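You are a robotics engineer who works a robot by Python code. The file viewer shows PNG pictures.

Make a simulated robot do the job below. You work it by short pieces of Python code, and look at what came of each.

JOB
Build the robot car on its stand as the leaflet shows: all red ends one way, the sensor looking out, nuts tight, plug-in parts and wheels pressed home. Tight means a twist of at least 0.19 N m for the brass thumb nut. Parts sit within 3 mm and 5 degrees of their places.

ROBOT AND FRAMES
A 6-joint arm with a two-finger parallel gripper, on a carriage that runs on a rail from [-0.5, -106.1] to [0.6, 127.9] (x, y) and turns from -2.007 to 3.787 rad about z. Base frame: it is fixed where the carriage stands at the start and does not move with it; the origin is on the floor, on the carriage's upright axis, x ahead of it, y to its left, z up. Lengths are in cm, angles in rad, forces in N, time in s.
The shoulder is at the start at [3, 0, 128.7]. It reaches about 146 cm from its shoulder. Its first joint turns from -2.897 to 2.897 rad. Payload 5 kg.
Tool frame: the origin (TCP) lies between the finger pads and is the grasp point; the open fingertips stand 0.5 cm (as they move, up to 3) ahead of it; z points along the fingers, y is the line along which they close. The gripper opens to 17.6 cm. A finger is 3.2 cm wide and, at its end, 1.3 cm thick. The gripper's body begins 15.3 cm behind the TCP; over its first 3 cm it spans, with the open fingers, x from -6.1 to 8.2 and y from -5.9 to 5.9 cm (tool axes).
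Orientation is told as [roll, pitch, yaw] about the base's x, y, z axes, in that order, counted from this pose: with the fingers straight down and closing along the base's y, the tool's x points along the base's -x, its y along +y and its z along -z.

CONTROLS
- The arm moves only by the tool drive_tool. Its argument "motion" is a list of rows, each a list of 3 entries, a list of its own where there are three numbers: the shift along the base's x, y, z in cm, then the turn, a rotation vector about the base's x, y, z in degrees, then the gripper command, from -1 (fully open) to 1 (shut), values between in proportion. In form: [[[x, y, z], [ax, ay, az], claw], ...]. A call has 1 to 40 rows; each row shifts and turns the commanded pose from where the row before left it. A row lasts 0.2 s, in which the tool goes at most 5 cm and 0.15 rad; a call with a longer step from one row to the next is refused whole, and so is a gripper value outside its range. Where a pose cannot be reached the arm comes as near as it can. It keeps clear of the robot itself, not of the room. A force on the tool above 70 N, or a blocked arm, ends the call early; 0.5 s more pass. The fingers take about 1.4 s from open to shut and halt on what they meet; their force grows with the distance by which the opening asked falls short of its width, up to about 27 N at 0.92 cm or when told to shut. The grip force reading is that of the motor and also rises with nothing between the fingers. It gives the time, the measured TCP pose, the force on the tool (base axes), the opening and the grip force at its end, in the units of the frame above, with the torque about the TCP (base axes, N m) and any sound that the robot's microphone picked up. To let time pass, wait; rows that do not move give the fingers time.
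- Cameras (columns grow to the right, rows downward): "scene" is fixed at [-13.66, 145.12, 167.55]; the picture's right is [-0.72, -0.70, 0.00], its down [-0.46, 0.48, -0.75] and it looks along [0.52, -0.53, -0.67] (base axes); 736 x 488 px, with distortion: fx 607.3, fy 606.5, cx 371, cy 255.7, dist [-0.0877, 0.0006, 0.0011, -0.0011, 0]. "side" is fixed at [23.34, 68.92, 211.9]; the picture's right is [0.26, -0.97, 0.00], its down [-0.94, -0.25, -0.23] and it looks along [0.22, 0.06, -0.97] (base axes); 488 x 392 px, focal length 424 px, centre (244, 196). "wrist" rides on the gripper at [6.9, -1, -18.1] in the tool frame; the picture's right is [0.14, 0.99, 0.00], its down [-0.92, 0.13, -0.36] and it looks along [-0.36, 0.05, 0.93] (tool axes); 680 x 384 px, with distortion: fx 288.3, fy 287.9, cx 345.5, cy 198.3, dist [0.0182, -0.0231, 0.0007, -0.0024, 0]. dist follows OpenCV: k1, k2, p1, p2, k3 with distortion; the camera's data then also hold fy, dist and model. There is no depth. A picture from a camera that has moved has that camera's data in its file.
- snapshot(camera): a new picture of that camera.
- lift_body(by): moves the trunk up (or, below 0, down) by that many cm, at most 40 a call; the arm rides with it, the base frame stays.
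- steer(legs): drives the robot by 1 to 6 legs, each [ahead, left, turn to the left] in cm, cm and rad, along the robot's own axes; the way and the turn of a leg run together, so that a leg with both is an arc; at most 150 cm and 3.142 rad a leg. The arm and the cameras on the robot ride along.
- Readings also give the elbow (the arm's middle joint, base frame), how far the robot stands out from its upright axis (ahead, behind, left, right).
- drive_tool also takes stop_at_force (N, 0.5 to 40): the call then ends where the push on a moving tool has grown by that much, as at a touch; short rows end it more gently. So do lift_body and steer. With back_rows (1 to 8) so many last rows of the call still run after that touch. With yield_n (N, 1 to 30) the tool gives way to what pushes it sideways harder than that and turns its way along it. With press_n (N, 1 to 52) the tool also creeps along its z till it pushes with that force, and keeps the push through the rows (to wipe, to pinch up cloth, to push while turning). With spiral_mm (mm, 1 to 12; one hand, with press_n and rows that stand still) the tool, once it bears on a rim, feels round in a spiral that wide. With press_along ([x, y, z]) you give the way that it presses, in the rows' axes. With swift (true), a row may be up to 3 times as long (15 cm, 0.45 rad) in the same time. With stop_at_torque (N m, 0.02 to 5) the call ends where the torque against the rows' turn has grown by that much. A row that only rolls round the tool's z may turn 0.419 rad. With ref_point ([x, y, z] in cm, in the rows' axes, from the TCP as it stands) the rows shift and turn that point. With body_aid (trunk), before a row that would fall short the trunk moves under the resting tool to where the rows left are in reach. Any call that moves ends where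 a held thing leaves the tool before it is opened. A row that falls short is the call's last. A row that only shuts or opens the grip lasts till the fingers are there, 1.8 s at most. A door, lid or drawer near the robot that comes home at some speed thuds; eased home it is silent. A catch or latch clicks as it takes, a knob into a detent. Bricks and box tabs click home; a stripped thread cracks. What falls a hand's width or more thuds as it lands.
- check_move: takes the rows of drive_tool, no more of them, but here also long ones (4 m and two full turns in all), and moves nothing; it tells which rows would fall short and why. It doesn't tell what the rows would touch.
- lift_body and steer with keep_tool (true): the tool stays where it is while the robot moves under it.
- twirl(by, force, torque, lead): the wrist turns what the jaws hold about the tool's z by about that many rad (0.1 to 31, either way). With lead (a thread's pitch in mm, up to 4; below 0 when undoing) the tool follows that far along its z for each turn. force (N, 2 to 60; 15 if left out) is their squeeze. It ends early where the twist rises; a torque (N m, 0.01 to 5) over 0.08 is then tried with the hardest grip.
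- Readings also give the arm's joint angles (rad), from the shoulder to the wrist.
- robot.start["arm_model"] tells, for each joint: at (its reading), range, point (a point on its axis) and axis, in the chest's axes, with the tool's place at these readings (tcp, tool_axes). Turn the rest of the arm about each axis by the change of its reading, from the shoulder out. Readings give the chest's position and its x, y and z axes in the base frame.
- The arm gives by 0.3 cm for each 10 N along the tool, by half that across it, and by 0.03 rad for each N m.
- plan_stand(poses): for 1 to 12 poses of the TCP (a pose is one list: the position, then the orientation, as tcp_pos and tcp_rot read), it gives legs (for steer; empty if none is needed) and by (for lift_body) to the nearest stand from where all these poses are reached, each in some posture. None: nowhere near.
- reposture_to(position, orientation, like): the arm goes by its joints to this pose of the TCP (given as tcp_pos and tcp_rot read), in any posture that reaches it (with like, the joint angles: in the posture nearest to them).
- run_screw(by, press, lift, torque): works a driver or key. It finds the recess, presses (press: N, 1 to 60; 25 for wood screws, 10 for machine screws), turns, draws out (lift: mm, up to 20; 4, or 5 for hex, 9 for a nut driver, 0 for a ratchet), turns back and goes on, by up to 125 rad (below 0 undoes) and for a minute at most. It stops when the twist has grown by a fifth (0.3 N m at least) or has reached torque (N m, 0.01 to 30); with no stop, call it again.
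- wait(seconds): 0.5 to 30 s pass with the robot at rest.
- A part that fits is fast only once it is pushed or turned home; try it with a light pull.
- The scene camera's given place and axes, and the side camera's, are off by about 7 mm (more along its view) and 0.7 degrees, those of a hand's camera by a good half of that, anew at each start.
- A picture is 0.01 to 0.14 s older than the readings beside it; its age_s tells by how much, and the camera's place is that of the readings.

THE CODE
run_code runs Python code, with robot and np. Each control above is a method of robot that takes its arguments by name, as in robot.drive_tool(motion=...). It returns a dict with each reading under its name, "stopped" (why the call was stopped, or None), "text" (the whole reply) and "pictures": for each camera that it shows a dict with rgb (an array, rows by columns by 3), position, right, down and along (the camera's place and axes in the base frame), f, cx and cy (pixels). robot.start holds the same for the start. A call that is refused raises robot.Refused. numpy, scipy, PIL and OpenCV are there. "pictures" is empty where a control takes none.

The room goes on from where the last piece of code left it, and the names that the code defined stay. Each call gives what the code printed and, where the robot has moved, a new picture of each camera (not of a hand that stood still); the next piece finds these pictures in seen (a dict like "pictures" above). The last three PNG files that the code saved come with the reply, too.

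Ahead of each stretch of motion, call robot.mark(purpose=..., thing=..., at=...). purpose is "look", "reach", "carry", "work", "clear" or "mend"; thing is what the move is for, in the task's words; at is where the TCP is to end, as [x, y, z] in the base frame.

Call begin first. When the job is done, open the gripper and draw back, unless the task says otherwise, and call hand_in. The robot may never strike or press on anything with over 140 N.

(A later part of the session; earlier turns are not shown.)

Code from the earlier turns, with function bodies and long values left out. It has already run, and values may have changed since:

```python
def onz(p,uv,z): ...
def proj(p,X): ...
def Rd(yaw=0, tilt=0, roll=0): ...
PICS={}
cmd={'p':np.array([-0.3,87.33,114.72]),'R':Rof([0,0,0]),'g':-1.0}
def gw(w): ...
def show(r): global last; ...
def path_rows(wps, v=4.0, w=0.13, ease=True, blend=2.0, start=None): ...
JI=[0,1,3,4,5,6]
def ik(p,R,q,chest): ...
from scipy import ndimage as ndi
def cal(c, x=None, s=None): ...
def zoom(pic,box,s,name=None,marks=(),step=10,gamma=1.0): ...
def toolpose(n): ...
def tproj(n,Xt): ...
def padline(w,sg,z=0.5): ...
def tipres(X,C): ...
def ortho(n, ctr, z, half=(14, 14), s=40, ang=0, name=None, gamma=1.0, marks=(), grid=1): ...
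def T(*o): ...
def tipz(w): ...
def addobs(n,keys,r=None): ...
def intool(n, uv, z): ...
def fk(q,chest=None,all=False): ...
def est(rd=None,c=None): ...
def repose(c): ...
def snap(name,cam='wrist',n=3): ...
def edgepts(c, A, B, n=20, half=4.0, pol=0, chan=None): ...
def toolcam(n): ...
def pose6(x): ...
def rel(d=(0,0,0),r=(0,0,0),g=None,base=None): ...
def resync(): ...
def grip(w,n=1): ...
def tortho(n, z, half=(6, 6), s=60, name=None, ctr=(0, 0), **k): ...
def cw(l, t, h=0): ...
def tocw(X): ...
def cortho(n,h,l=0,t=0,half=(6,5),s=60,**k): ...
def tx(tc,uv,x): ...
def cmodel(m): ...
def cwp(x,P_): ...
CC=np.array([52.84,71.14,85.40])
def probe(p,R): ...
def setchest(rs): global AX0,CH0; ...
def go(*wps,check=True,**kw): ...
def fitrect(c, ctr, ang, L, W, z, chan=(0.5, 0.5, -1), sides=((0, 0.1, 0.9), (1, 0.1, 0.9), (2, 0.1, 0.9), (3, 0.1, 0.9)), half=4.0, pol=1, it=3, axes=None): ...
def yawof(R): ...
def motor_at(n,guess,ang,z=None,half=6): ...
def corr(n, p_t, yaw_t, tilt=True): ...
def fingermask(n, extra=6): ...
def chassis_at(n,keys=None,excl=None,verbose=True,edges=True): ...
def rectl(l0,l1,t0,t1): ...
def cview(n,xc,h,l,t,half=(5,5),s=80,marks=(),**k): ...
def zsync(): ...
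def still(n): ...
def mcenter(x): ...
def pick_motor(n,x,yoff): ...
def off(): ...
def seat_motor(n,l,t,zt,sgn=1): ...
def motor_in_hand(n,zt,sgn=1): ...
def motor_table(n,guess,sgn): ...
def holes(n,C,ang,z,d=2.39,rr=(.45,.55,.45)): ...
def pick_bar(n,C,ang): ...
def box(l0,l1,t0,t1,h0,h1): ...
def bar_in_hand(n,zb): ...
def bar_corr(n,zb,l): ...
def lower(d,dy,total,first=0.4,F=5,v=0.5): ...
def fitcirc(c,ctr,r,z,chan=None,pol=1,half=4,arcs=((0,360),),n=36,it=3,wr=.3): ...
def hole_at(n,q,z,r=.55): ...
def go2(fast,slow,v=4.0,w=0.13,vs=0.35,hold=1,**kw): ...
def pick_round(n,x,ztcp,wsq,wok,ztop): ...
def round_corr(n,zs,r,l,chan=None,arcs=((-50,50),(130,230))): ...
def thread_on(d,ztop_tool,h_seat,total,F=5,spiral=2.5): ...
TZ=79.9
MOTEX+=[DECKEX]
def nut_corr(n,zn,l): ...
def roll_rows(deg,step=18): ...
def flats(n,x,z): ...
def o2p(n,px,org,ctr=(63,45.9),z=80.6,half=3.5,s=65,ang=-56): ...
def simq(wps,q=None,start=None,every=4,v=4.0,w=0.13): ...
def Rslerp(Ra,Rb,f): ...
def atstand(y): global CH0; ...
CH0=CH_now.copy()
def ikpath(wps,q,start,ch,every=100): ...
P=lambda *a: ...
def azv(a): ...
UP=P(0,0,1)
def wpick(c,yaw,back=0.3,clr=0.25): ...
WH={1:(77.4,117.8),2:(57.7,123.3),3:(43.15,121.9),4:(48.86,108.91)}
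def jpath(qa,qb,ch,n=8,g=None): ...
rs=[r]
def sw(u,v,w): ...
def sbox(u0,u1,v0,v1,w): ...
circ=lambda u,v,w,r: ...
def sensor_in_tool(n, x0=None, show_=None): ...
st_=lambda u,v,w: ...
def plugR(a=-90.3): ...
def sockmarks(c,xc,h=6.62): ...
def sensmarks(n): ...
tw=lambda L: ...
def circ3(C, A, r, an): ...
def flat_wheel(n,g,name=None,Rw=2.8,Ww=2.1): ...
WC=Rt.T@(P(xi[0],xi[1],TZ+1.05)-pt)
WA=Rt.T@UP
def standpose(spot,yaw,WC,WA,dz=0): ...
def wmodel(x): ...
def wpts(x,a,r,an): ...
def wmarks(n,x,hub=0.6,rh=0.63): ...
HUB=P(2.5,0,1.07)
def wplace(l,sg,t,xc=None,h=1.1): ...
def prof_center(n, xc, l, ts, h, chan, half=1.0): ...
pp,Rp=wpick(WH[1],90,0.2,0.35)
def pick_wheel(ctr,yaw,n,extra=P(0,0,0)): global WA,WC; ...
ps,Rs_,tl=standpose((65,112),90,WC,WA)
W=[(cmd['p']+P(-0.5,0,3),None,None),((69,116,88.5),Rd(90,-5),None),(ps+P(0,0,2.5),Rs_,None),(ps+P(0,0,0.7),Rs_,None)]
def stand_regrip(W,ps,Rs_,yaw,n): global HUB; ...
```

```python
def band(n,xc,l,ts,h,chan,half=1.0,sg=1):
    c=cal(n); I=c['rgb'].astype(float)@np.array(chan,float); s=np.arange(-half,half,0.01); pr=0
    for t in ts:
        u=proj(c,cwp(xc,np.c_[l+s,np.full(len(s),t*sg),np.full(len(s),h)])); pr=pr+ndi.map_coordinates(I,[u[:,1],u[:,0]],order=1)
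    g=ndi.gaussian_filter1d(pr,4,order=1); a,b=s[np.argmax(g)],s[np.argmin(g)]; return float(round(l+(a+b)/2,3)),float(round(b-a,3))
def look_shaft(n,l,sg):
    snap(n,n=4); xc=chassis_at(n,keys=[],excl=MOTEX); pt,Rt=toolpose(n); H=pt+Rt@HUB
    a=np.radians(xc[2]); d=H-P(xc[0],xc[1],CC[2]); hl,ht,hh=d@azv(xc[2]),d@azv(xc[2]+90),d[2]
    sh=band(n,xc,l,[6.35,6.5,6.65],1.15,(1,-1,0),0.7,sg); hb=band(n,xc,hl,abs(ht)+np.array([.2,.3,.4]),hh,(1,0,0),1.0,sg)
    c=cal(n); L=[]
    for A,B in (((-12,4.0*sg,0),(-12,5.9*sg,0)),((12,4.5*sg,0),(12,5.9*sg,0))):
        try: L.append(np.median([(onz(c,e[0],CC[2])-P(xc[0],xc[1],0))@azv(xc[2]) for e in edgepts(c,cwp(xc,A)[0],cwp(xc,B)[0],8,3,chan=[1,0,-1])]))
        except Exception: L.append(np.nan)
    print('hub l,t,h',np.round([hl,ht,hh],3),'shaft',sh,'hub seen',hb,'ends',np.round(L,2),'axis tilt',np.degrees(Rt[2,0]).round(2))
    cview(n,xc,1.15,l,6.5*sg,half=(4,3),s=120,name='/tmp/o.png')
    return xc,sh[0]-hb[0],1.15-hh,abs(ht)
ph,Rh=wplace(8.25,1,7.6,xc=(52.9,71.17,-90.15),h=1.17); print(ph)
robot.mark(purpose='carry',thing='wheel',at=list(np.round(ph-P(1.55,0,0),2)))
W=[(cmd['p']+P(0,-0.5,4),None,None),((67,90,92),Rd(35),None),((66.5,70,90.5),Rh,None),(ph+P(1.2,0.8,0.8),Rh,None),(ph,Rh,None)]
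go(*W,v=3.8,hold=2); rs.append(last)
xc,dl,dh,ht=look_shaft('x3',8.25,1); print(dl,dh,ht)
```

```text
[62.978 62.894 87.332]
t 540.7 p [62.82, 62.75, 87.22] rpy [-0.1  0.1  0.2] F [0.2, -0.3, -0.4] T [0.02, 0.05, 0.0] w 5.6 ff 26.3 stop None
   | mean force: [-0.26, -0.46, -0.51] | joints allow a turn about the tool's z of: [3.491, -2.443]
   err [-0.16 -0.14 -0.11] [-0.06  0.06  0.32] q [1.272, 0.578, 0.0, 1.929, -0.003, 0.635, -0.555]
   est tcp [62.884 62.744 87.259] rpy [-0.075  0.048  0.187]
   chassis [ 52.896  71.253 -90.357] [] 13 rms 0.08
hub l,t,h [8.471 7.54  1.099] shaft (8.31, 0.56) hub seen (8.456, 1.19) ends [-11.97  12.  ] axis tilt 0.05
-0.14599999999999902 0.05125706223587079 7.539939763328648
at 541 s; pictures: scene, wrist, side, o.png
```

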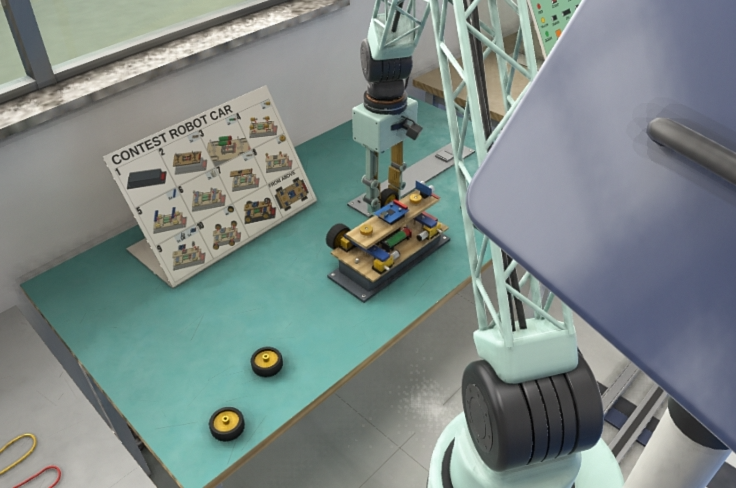

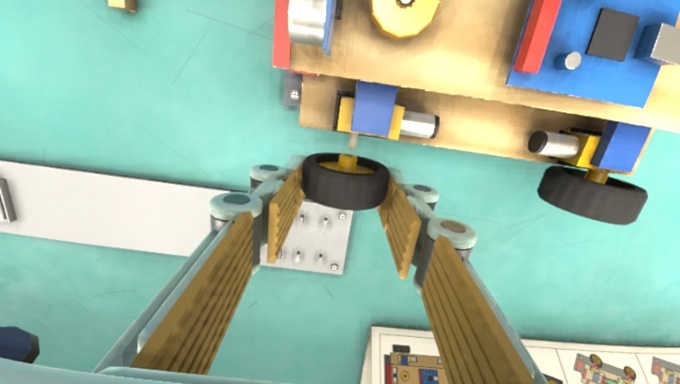

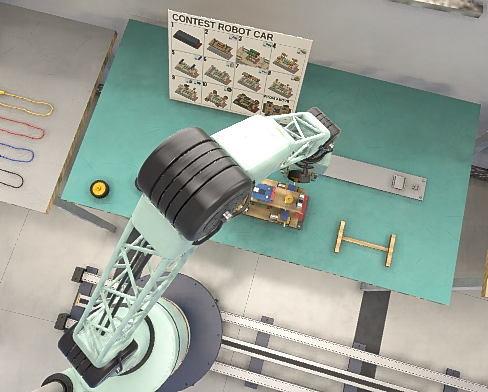

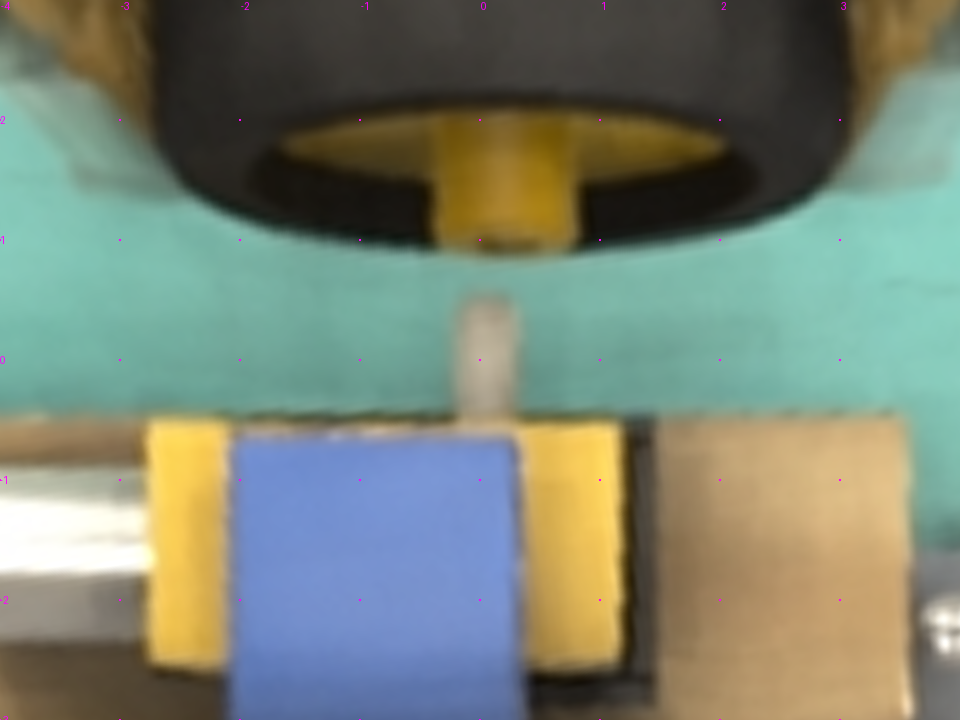

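```python
robot.mark(purpose='work',thing='wheel',at=[61.4,62.9,87.3])
p0=est()[0]
d=P(0,0.11,0.04)
r=go(rel(d+P(-0.2,0,0),(0,0,-0.3)),rel(d+P(-1.9,0,0),(0,0,-0.3)),v=0.18,ease=False,stop_at_force=4); rs.append(last)
print('moved',est()[0]-p0); resync()
xc,dl,dh,ht=look_shaft('x4',8.25,1); print(dl,dh,ht)
```

```text
t 542.4 p [62.35, 63.04, 87.3] rpy [-0.2  0.1 -0.3] F [0.8, 0.2, -0.4] T [0.01, 0.0, -0.01] w 5.6 ff 26.8 stop stopped in row 6: the force on the tool changed by as much as was asked; the commanded pose now lies on the row's line, as far along as the tool got
   | joints allow a turn about the tool's z of: [3.491, -2.443] | stopped in row 6: the force on the tool changed by as much as was asked; the commanded pose now lies on the row's line, as far along as the tool got
   err [ 1.27  0.04 -0.07] [-0.17  0.12  0.11] q [1.272, 0.571, 0.0, 1.943, -0.003, 0.628, -0.546]
moved [-0.503  0.312  0.063]
   est tcp [62.395 63.037 87.292] rpy [-0.129  0.065 -0.32 ]
   chassis [ 52.9    71.238 -90.732] [] 13 rms 0.19
hub l,t,h [8.098 7.099 1.133] shaft (8.295, 0.53) hub seen (8.088, 1.2) ends [-11.99  12.  ] axis tilt 0.07
0.20700000000000074 0.01689917757252024 7.098700863805638
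at 542 s; pictures: scene, wrist, side, o.png
```

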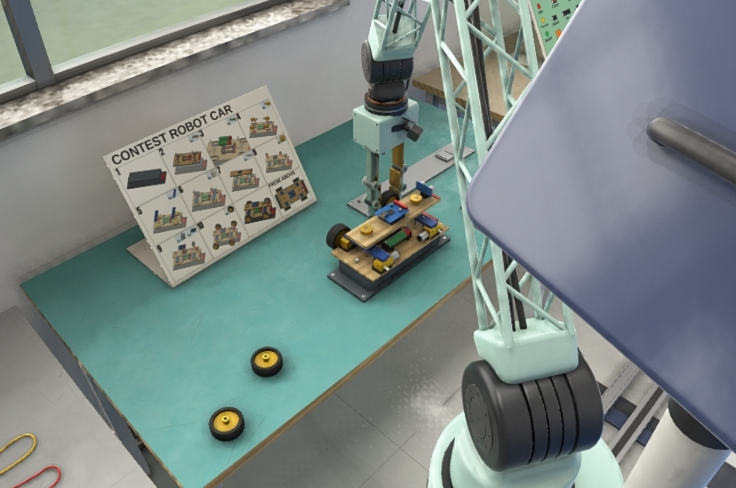

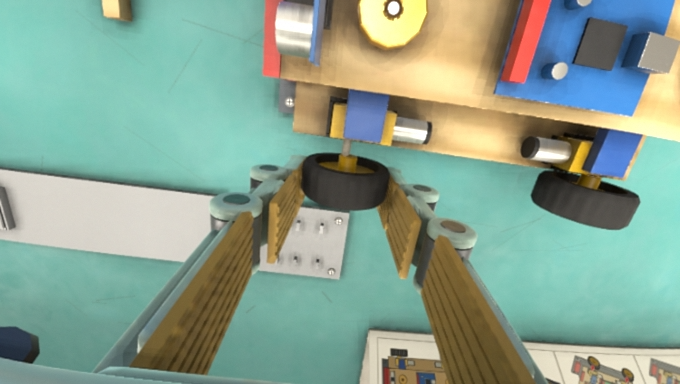

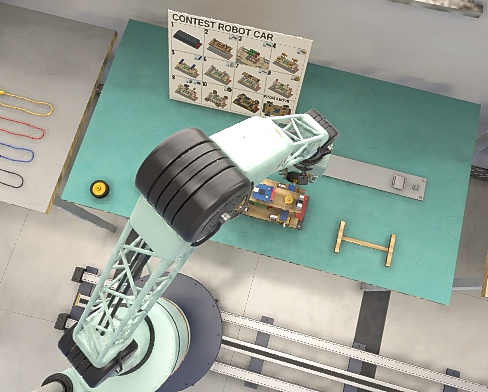

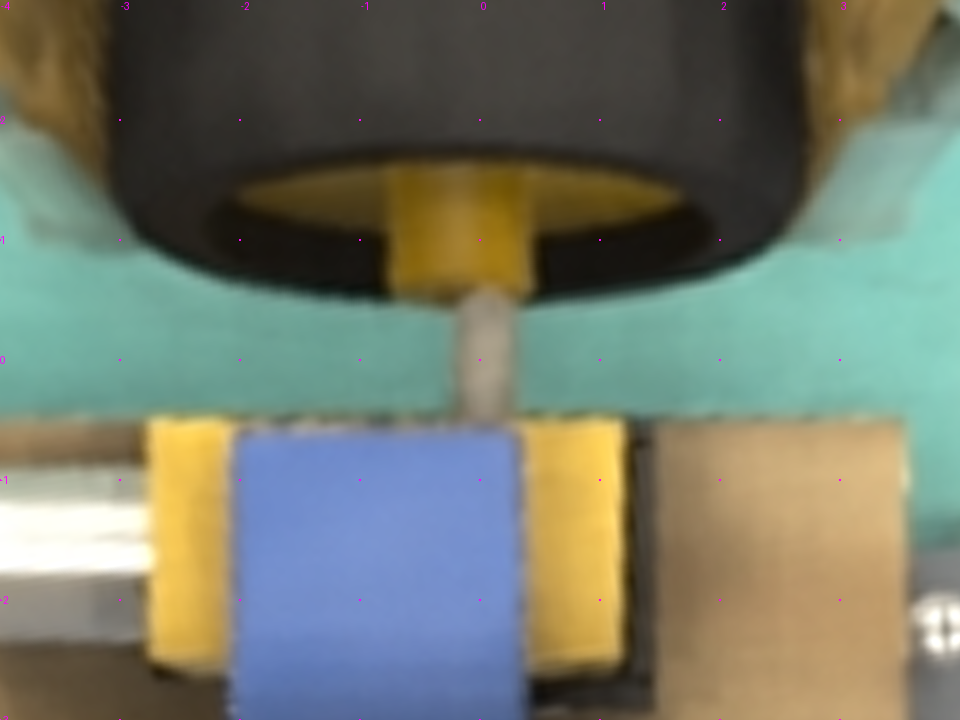

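```python
p0=est()[0]
d=P(0,-0.13,0.0)
r=go(rel(d*0.5),rel(d+P(-0.02,0,0)),rel(d+P(-0.9,0,0)),v=0.1,ease=False,stop_at_force=4); rs.append(last)
print('moved',est()[0]-p0); resync()
xc,dl,dh,ht=look_shaft('x5',8.25,1); print(dl,dh,ht)
```

```text
t 543.7 p [62.34, 63.0, 87.3] rpy [-0.2  0.1 -0.3] F [0.9, 0.3, -0.5] T [0.01, 0.0, 0.01] w 5.6 ff 26.4 stop stopped in row 4: the force on the tool changed by as much as was asked; the commanded pose now lies on the row's line, as far along as the tool got
   | joints allow a turn about the tool's z of: [3.491, -2.443] | stopped in row 4: the force on the tool changed by as much as was asked; the commanded pose now lies on the row's line, as far along as the tool got
   err [ 0.85  0.06 -0.01] [-0.06  0.03 -0.02] q [1.272, 0.572, 0.0, 1.943, -0.003, 0.628, -0.546]
moved [-0.013 -0.008 -0.047]
   est tcp [62.385 63.022 87.255] rpy [-0.11   0.091 -0.325]
   chassis [ 52.896  71.265 -90.781] [] 13 rms 0.2
hub l,t,h [8.134 7.099 1.097] shaft (8.31, 0.54) hub seen (8.124, 1.2) ends [-11.97  12.  ] axis tilt 0.09
0.18599999999999994 0.05348939689405929 7.099218694667693
at 544 s; pictures: scene, wrist, side, o.png
```

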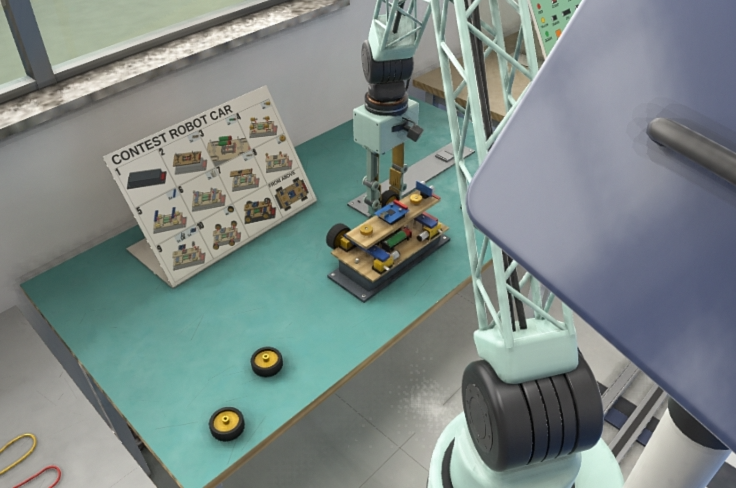

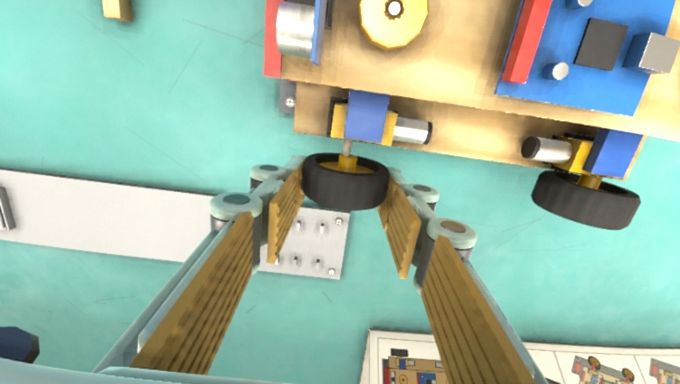

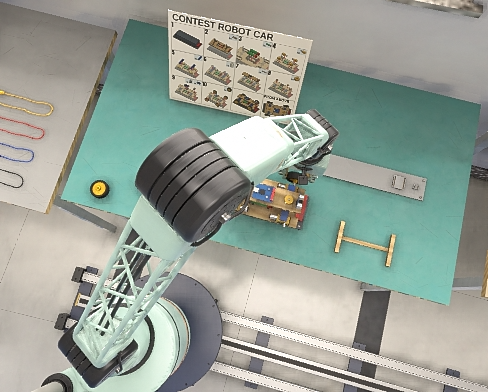

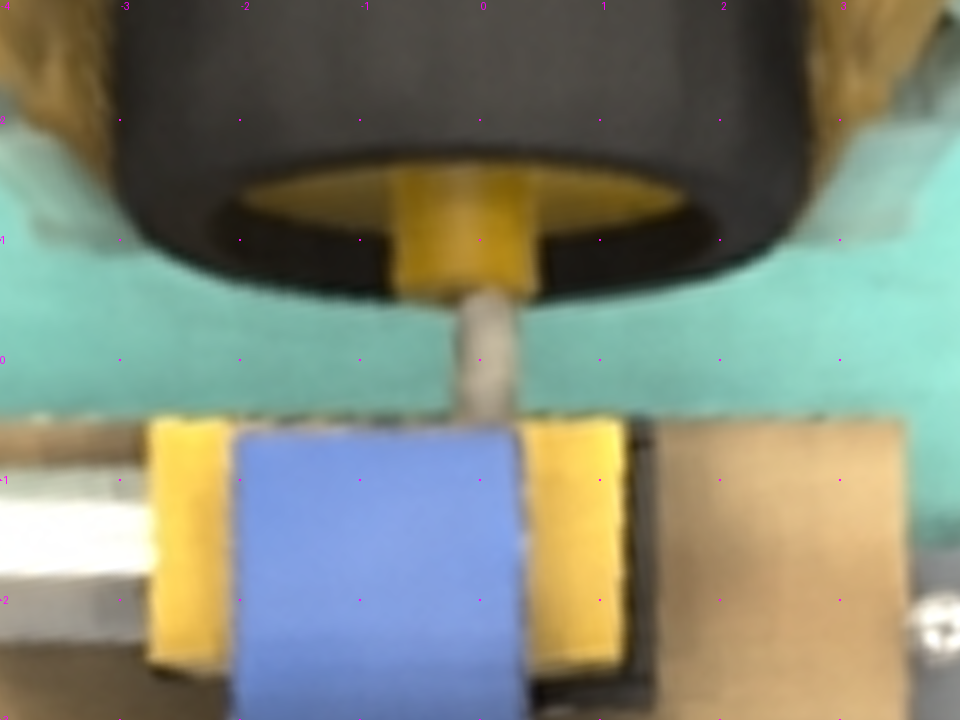

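```python
p0=est()[0]
r=go(rel(P(0.15,-0.15,0.02)),v=0.12,ease=False,hold=1); rs.append(last)
print('moved',est()[0]-p0)
xc,dl,dh,ht=look_shaft('x6',8.25,1); print(dl,dh,ht)
```

```text
t 544.4 p [62.5, 62.83, 87.27] rpy [-0.1  0.2 -0.3] F [-0.9, -1.4, -0.8] T [0.05, 0.0, 0.0] w 5.6 ff 27.2 stop None
   | joints allow a turn about the tool's z of: [3.491, -2.443]
   err [-0.03 -0.08 -0.02] [ 0.03  0.11 -0.02] q [1.274, 0.574, 0.0, 1.936, -0.003, 0.634, -0.548]
moved [ 0.144 -0.224  0.042]
   est tcp [62.532 62.815 87.311] rpy [-0.026  0.155 -0.323]
   chassis [ 52.895  71.211 -90.736] [] 14 rms 0.18
hub l,t,h [8.289 7.243 1.156] shaft (8.29, 0.54) hub seen (8.279, 1.2) ends [-11.94  11.99] axis tilt 0.16
0.010999999999999233 -0.0055644025164611755 7.243039837800441
at 544 s; pictures: scene, wrist, side, o.png
```

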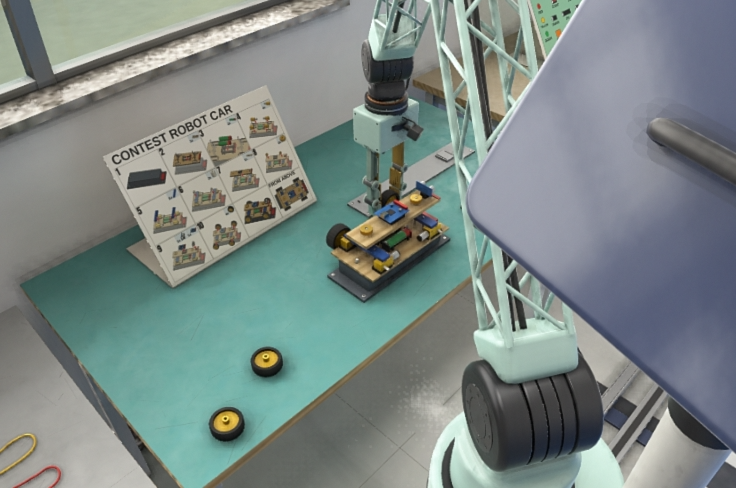

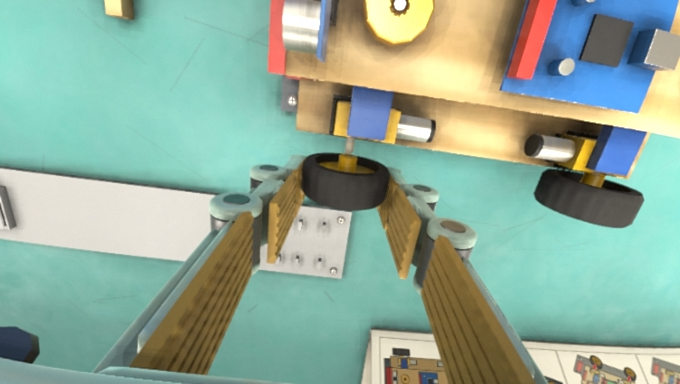

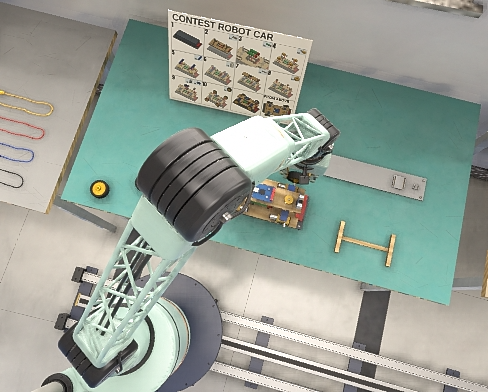

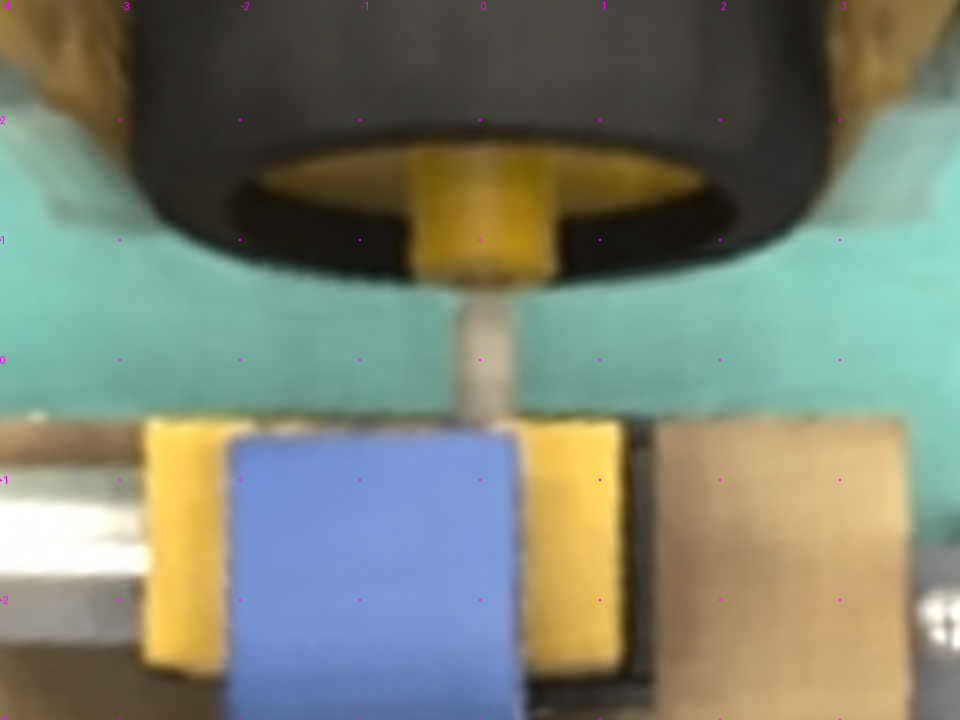

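```python
p0=est()[0]
r=go(rel(P(-1.9,0,0)),v=0.16,ease=False,stop_at_force=14); rs.append(last)
print('moved',est()[0]-p0); resync()
xc,dl,dh,ht=look_shaft('x7',8.25,1); print(dl,dh,ht)
```

```text
t 547.1 p [61.4, 62.87, 87.23] rpy [-0.1  0.1 -0.5] F [1.8, 0.5, 0.3] T [-0.02, 0.04, -0.11] w 5.6 ff 26.3 stop stopped in row 11: the force on the tool changed by as much as was asked; the commanded pose now lies on the row's line, as far along as the tool got
   | joints allow a turn about the tool's z of: [3.491, -2.443] | heard: snap | stopped in row 11: the force on the tool changed by as much as was asked; the commanded pose now lies on the row's line, as far along as the tool got
   err [ 0.77 -0.04 -0.06] [ 0.03 -0.   -0.13] q [1.283, 0.564, 0.0, 1.96, -0.002, 0.62, -0.557]
moved [-1.159  0.032 -0.046]
   est tcp [61.354 62.847 87.242] rpy [-0.031  0.131 -0.405]
   chassis [ 52.843  71.243 -90.639] [] 13 rms 0.09
hub l,t,h [8.312 6.103 1.086] shaft (8.29, 1.16) hub seen (8.302, 1.2) ends [-12.02  12.  ] axis tilt 0.13
-0.012000000000000455 0.0641677222430217 6.1029013951328475
at 547 s; pictures: scene, wrist, side, o.png
```

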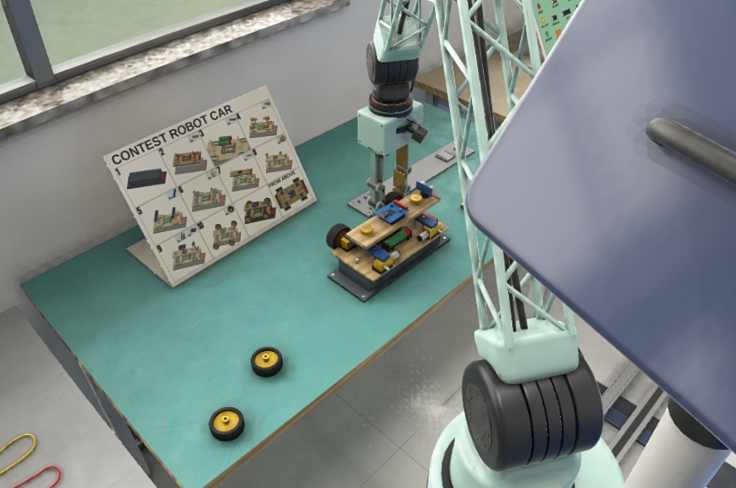

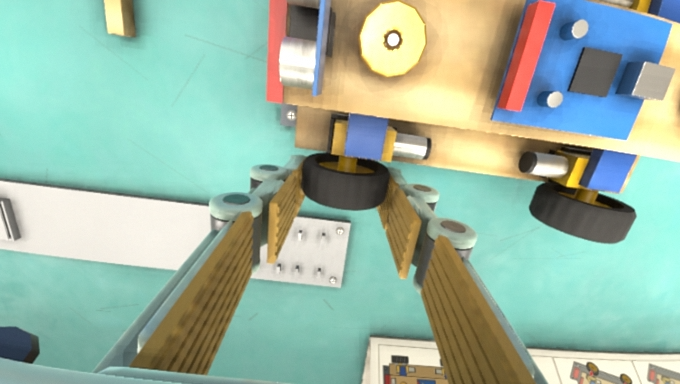

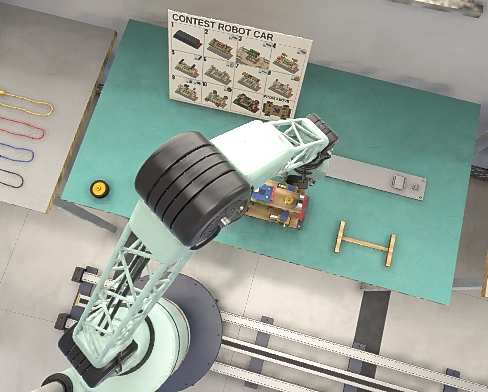

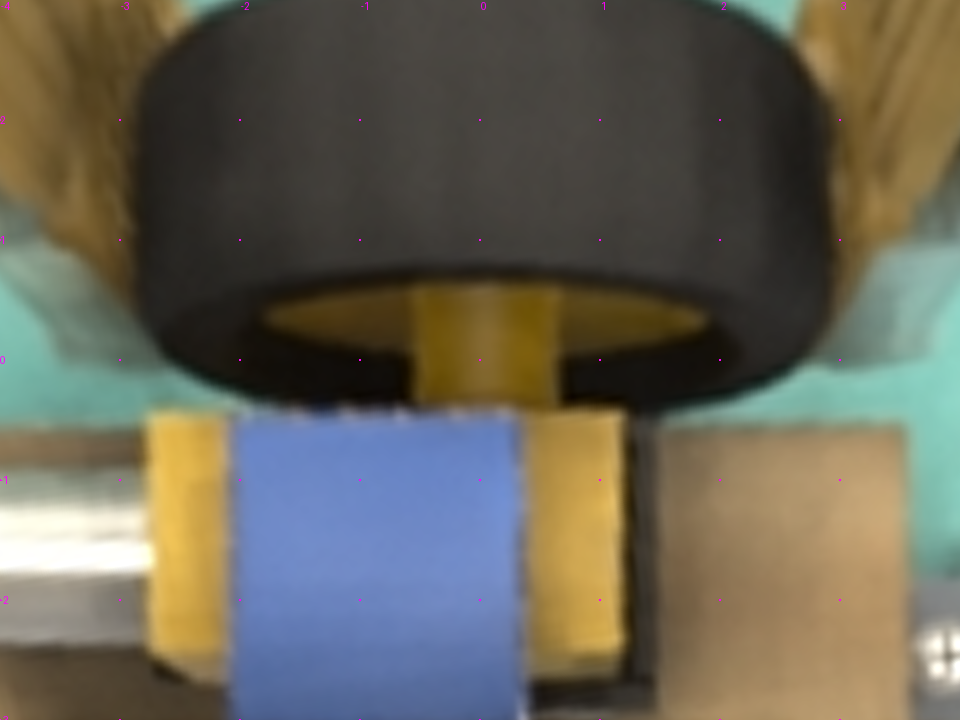

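```python
p0=est()[0]
r=go(rel(P(0.6,0,0)),v=0.08,ease=False,stop_at_force=5); print('moved',est()[0]-p0); resync()
xc,dl,dh,ht=look_shaft('x8',8.25,1)
setchest(rs)
st=dict(cmd); q=np.array(last['joint angles'])
for k,yp,spot,yr,l in [(4,-90,(52,104),-85,8.3),(3,-62,(52,108),-85,-8.3)]:
    pp,Rp=wpick(WH[k],yp,0.15,0.38); pre=pp-4*Rp[:,2]+UP
    ps,Rs_,tl=standpose(spot,yr,WC,WA); Rv=Rd(yr); pv=P(*spot,82.77)-Rv@P(.7,0,1); ph,Rh=wplace(l,-1,7.6)
    a=[(st['p']+P(0.8,0,7),None,0),(P(60,82,100),Rd(-35,-10),0),(P(51,98,95),Rd(-80,-38),0)] if k==4 else [(st['p']+P(-0.8,0,7),None,0),(P(43,90,97),Rd(-120,-10),0),(P(44,112,93),Rd(-70,-38),0)]
    seq=[('pre',a+[(pre,Rp,0)]),('pick',[(pp,Rp,0)]),('stand',[(pp+3*UP,None,0),((pp+ps)/2+5*UP,Rd((yp+yr)/2,0),0),(ps+2.5*UP,Rs_,0),(ps,Rs_,0)]),('vert',[(pv,Rv,0)]),('place',[(pv+4*UP,None,0),(P(41,90,92),Rd(-150),0),(P(40,ph[1]+5,90.5),Rh,0),(ph,Rh,0)])]
    for nm,w in seq:
        q,st,inf=ikpath(w,q,st,CH0); print(k,nm,inf['n'],inf['mx'],inf['bad'],inf['lo'],inf['hi'],inf['end'])
```

```text
t 548.8 p [61.45, 62.97, 87.12] rpy [-0.1  0.  -0.1] F [-0.3, -0.5, 3.4] T [-0.02, 0.03, 0.03] w 5.6 ff 26.8 stop stopped in row 6: the force on the tool changed by as much as was asked; the commanded pose now lies on the row's line, as far along as the tool got
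   | joints allow a turn about the tool's z of: [3.491, -2.443] | stopped in row 6: the force on the tool changed by as much as was asked; the commanded pose now lies on the row's line, as far along as the tool got
   err [-0.51  0.1  -0.14] [-0.05 -0.14  0.34] q [1.281, 0.565, 0.0, 1.958, -0.003, 0.62, -0.559]
moved [ 0.128  0.057 -0.042]
   est tcp [61.508 62.92  87.181] rpy [-0.063  0.065 -0.071]
   chassis [ 52.927  71.254 -90.236] [] 14 rms 0.14
hub l,t,h [8.306 6.115 1.022] shaft (8.285, 1.15) hub seen (8.296, 1.2) ends [-11.95  11.99] axis tilt 0.07
4 pre 18 0.17 False [ 1.05  0.39  1.9  -0.01  0.65 -0.56] [1.28 0.55 2.43 1.05 1.02 0.47] [1.1  0.55 2.43 1.05 0.85 0.19]
4 pick 3 0.06 False [1.05 0.57 2.44 1.09 0.8  0.07] [1.09 0.63 2.46 1.19 0.84 0.16] [1.05 0.63 2.46 1.19 0.8  0.07]
4 stand 15 0.39 False [ 0.15  0.34  2.31 -0.95  0.39  0.12] [1.05 0.65 2.46 1.16 0.9  2.93] [ 0.15  0.65  2.31 -0.95  0.88  2.93]
4 vert 8 0.34 False [ 0.18  0.43  2.33 -0.94  0.3   1.55] [ 0.65  0.62  2.41 -0.    0.83  2.9 ] [ 0.65  0.43  2.41 -0.    0.3   1.55]
4 place 19 0.1 False [ 0.65  0.19  2.28 -0.    0.34  1.55] [ 1.47  0.42  2.54 -0.    0.45  2.42] [ 1.47  0.42  2.28 -0.    0.44  2.4 ]
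3 pre 22 0.17 False [ 0.76  0.12  2.26 -0.    0.48  0.23] [1.47 0.57 2.48 0.88 0.91 2.4 ] [0.76 0.57 2.35 0.88 0.91 0.23]
3 pick 3 0.05 False [0.72 0.59 2.37 0.91 0.84 0.13] [0.75 0.64 2.39 0.99 0.89 0.21] [0.72 0.64 2.39 0.99 0.84 0.13]
3 stand 16 0.37 False [ 0.09  0.33  2.26 -0.87  0.39  0.17] [0.72 0.66 2.42 0.97 0.93 2.9 ] [ 0.09  0.66  2.26 -0.87  0.91  2.9 ]
3 vert 8 0.32 False [ 0.12  0.44  2.28 -0.87  0.3   1.63] [ 0.57  0.63  2.4  -0.    0.86  2.88] [ 0.57  0.44  2.4  -0.    0.3   1.63]
3 place 17 0.1 False [ 0.57  0.19  2.38 -0.    0.33  1.63] [ 1.19  0.41  2.54 -0.    0.41  2.73] [ 1.19  0.33  2.48 -0.    0.33  2.67]
at 549 s; pictures: scene, wrist, side, o.png
```

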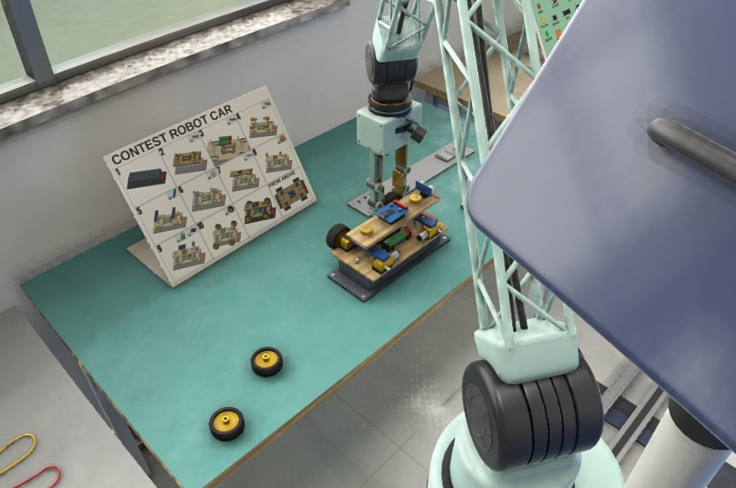

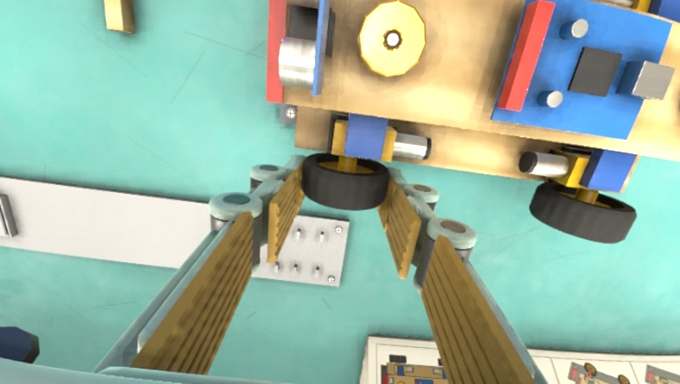

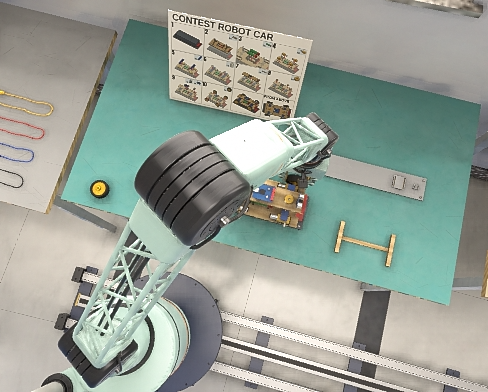

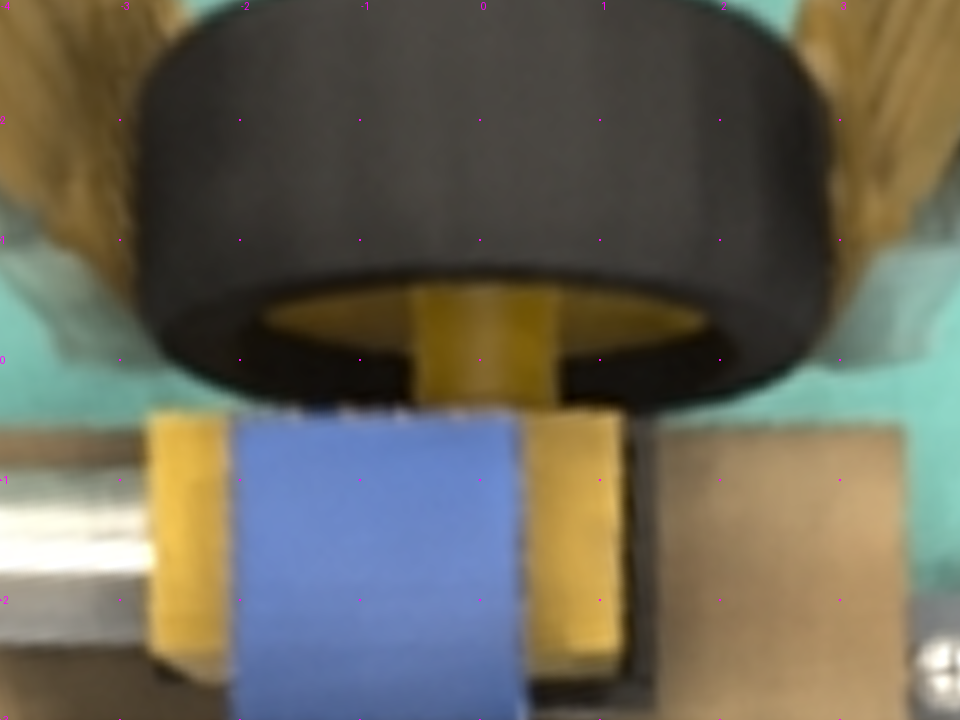

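```python
robot.mark(purpose='clear',thing='wheel',at=[62.3,62.9,94.2])
grip(7.4)
pp,Rp=wpick(WH[4],-90,0.15,0.38); print(pp)
robot.mark(purpose='reach',thing='wheel',at=list(np.round(pp,2)))
W=[(cmd['p']+P(0.8,0,7),None,None),((60.5,82,100),Rd(-35,-10),gw(7.6)),((51,98,95),Rd(-80,-38),None),(pp-4.0*Rp[:,2]+1.0*UP,Rp,None)]
go(*W,v=4.0,hold=2); rs.append(last)
snap('y0')
xt,xb,xi=flat_wheel('y0',WH[4],'/tmp/z.png')
```

```text
t 549.3 p [61.55, 62.98, 87.03] rpy [-0.1  0.1 -0.1] F [-0.2, 0.0, 0.1] T [0.0, -0.02, 0.0] w 7.39 ff 0.1 stop None
   | mean force: [-0.24, 0.17, 1.42] | joints allow a turn about the tool's z of: [3.491, -2.443]
[ 48.88  107.807  83.476]
t 553.8 p [48.94, 104.8, 87.41] rpy [ -0.3  44.9 -90.3] F [-0.5, -0.8, 0.2] T [-0.03, -0.07, -0.04] w 7.61 ff 0.1 stop None
   | mean force: [0.1, 0.13, -0.43] | joints allow a turn about the tool's z of: [2.793, -3.142]
   err [ 0.06 -0.18  0.11] [-0.08  0.24 -0.06] q [1.103, 0.553, 0.0, 2.426, 1.047, 0.857, 0.204]
   est tcp [ 49.022 104.813  87.454] rpy [ -0.285  44.956 -90.234]
   top [ 48.869 109.101   2.835] 0.15 bottom [ 48.878 109.189   2.801] 0.32 rim [ 48.866 109.183   2.147] 0.09
at 554 s; pictures: scene, wrist, side, z.png
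```

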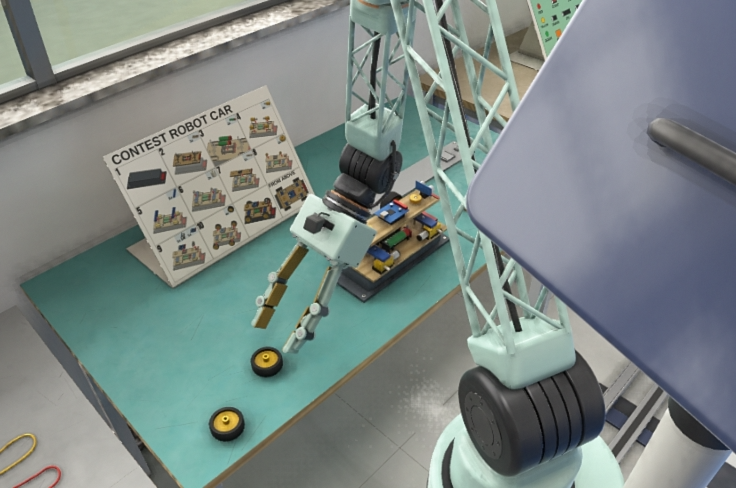

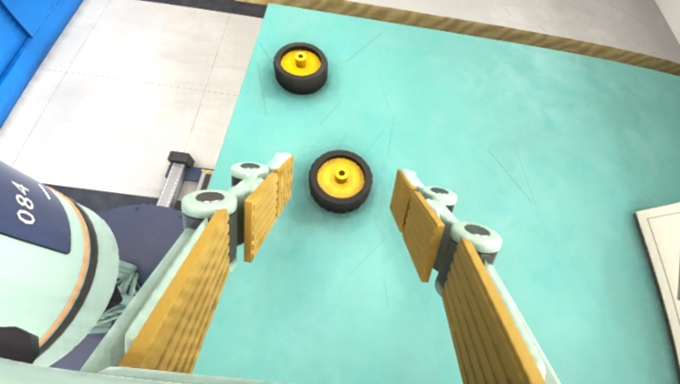

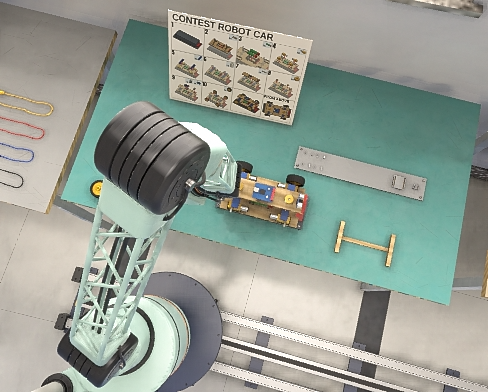

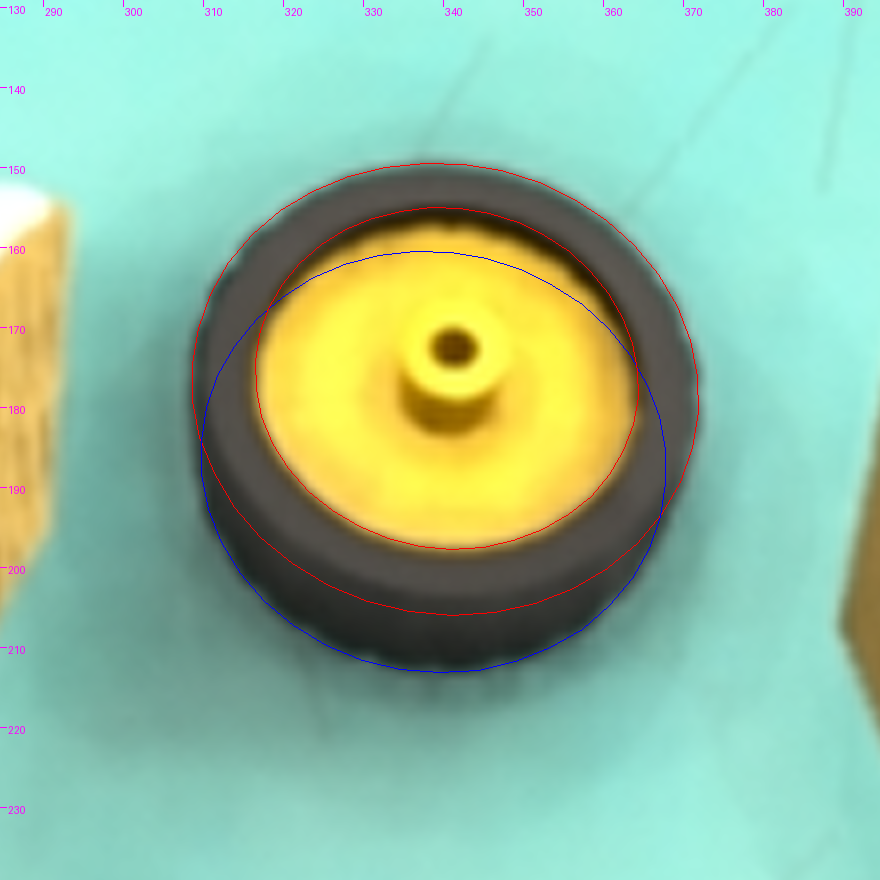

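```python
pick_wheel((48.87,109.18),-90,'y1',P(-0.08,0.05,-0.03))
YR=-80
ps,Rs_,tl=standpose((55,103),YR,WC,WA); print(ps,tl,'low corner',(ps+Rs_@P(1.6,0,2.92))[2]-TZ,'cam',ps+Rs_@P(6.9,-1,-18.1))
W=[(cmd['p']+P(0.3,0,3),None,None),((53,106.5,88.5),Rd(-85,0),None),(ps+P(0,0,2.5),Rs_,None),(ps+P(0,0,0.7),Rs_,None)]
simq(W,every=3,w=0.1)
print(robot.check_move(motion=path_rows(W+[(ps,Rs_,None)],4,0.1)[0])['text'])
```

```text
t 556.6 p [48.56, 108.12, 83.55] rpy [ -0.3  44.9 -90.3] F [-0.7, -0.1, 0.8] T [-0.01, 0.05, -0.01] w 6.92 ff 0.1 stop None
   | joints allow a turn about the tool's z of: [2.967, -2.967]
   err [-0.23 -0.03  0.1 ] [-0.08  0.24 -0.06] q [1.044, 0.625, 0.0, 2.466, 1.194, 0.803, 0.072]
   est tcp [ 48.609 108.05   83.535] rpy [ -0.353  44.959 -90.239]
   top [ 48.927 109.076   2.852] 0.22 bottom [ 48.959 109.138   2.802] 0.49 rim [ 48.946 109.189   2.163] 0.12
back 0.20849806211813873 side -0.35190954924528484 z 0.43853578264705106
t 557.2 p [48.55, 108.12, 83.56] rpy [ -0.5  44.9 -90.2] F [0.1, -1.1, 0.5] T [-0.03, 0.02, 0.0] w 5.7 ff 26.5 stop None
   | mean force: [0.14, -0.13, 0.39] | joints allow a turn about the tool's z of: [2.967, -2.967]
   est tcp [ 48.606 108.05   83.543] rpy [ -0.399  44.961 -90.226]
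[ 48.605 109.211   2.164] 0.14
wheel centre / axis in tool [-1.011  0.014  2.655] [ 0.707 -0.005 -0.708]
[ 54.536 105.551  83.89 ] 45.04999999999971 low corner 0.7949686247385159 cam [ 50.481 122.794  91.794]
0 [ 49.  108.1  85.2] [1.04 0.59 2.46 1.16 0.82 0.12]  
3 [ 50.3 107.6  87.1] [0.92 0.46 2.43 1.01 0.64 0.4 ]  
6 [ 51.7 107.   87.8] [0.75 0.38 2.4  0.61 0.46 0.92]  
9 [ 53.1 106.5  88.4] [ 0.57  0.37  2.36 -0.08  0.42  1.7 ]  
12 [ 53.6 106.1  87.6] [ 0.39  0.42  2.35 -0.66  0.53  2.37]  
15 [ 54.2 105.8  86.9] [ 0.25  0.52  2.33 -0.94  0.75  2.73]  
18 [ 54.5 105.6  84.6] [ 0.18  0.63  2.31 -1.04  0.87  2.9 ]  
max joint step 0.27
every row is in reach
at 557 s; pictures: scene, wrist, side
```

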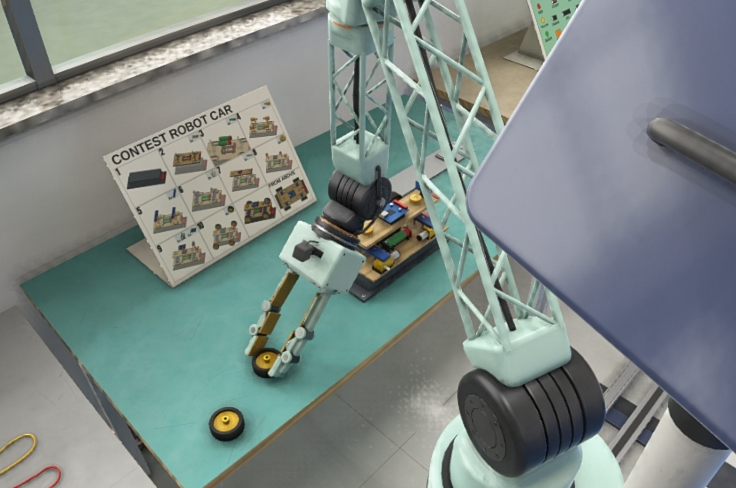

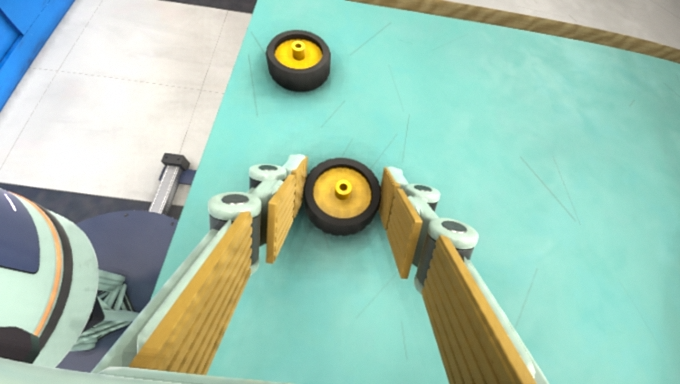

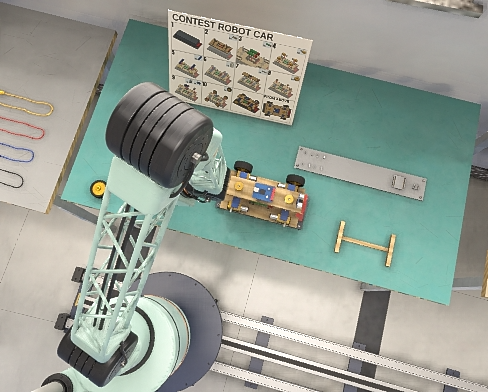

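```python
best=None
for sx in (54,57):
  for sy in (98,103):
    for yr in (-100,-90,-80):
        a,b,_=standpose((sx,sy),yr,WC,WA); q,e=ik(a,b,P(0.18,0.63,0,2.31,-1.04,0.87,2.9),CH0); print(sx,sy,yr,np.round(q[JI],2))
YR=-90; ps,Rs_,tl=standpose((57,101),YR,WC,WA); q,e=ik(ps,Rs_,P(0.18,0.63,0,2.31,-1.04,0.87,2.9),CH0); print(q); assert q[6]<2.92
W=[(cmd['p']+P(0.3,0,3),None,None),((53.5,106,88.5),Rd(-90,0),None),(ps+P(0,0,2.5),Rs_,None),(ps+P(0,0,0.7),Rs_,None)]
stand_regrip(W,ps,Rs_,YR,'y2')
```

```text
54 98 -100 [ 0.32  0.67  2.2  -0.82  0.95  2.87]
54 98 -90 [ 0.28  0.65  2.29 -0.97  0.89  2.91]
54 98 -80 [ 0.25  0.63  2.38 -1.16  0.83  2.98]
54 103 -100 [ 0.24  0.69  2.16 -0.74  0.99  2.86]
54 103 -90 [ 0.2   0.66  2.24 -0.88  0.92  2.88]
54 103 -80 [ 0.17  0.64  2.33 -1.05  0.86  2.93]
57 98 -100 [ 0.33  0.69  2.14 -0.81  0.98  2.83]
57 98 -90 [ 0.3   0.67  2.23 -0.96  0.91  2.86]
57 98 -80 [ 0.27  0.64  2.33 -1.15  0.85  2.92]
57 103 -100 [ 0.26  0.7   2.1  -0.74  1.02  2.82]
57 103 -90 [ 0.23  0.68  2.18 -0.88  0.94  2.84]
57 103 -80 [ 0.19  0.66  2.28 -1.05  0.88  2.88]
[ 0.255  0.674  0.     2.204 -0.913  0.928  2.846]
t 561.5 p [56.94, 103.55, 84.56] rpy [ -0.4 -45.2 -89.8] F [-0.3, 0.0, 0.2] T [0.0, -0.03, 0.01] w 5.7 ff 26.7 stop None
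   | joints allow a turn about the tool's z of: [0.175, -5.76]
   err [-0.05 -0.04 -0.03] [-0.16  0.28 -0.12] q [0.255, 0.665, 0.0, 2.201, -0.904, 0.939, 2.833]
t 562.9 p [56.93, 103.51, 83.9] rpy [ -0.2 -45.  -89.9] F [-0.3, 0.0, 1.3] T [-0.02, 0.04, -0.03] w 5.7 ff 26.5 stop stopped in row 5: the force on the tool changed by as much as was asked; the commanded pose now lies on the row's line, as far along as the tool got
   | joints allow a turn about the tool's z of: [0.175, -5.76] | stopped in row 5: the force on the tool changed by as much as was asked; the commanded pose now lies on the row's line, as far along as the tool got
   err [-0.06 -0.08  0.61] [ 0.07  0.16 -0.06] q [0.257, 0.674, 0.0, 2.204, -0.909, 0.927, 2.841]
   est tcp [ 56.96  103.489  83.938] rpy [ -0.333 -44.981 -89.874]
wheel centre [ 56.964 100.897  82.774] axis [-0.003  1.     0.001]
t 563.4 p [57.04, 103.63, 83.81] rpy [ -0.3 -44.9 -90. ] F [-0.8, -0.1, -0.3] T [0.0, 0.01, -0.01] w 7.0 ff 0.1 stop None
   | mean force: [0.08, 0.21, 0.41] | joints allow a turn about the tool's z of: [0.175, -5.76]
t 566.0 p [56.92, 99.96, 83.56] rpy [ -0.1   0.  -89.8] F [-0.3, -0.6, 0.3] T [0.04, 0.0, 0.01] w 7.0 ff 0.0 stop None
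   | joints allow a turn about the tool's z of: [1.396, -4.538]
   err [-0.04 -0.24 -0.21] [-0.    0.06  0.16] q [0.719, 0.473, 0.0, 2.314, 0.002, 0.354, 1.564]
   est tcp [56.931 99.964 83.69 ] rpy [  0.016   0.005 -89.807]
in tool [0.933 0.035 0.915]
hub colour [347.746 161.945] [198.222 153.     47.   ]
t 566.7 p [56.92, 99.97, 83.56] rpy [ -0.1   0.1 -90.1] F [0.4, 0.0, -0.9] T [0.01, -0.02, -0.01] w 5.64 ff 26.4 stop None
   | mean force: [0.22, -0.19, 0.41] | joints allow a turn about the tool's z of: [1.396, -4.538]
   est tcp [56.928 99.955 83.661] rpy [ -0.009   0.028 -90.085]
HUB [2.5   0.    0.901]
at 567 s; pictures: scene, wrist, side, z.png
```

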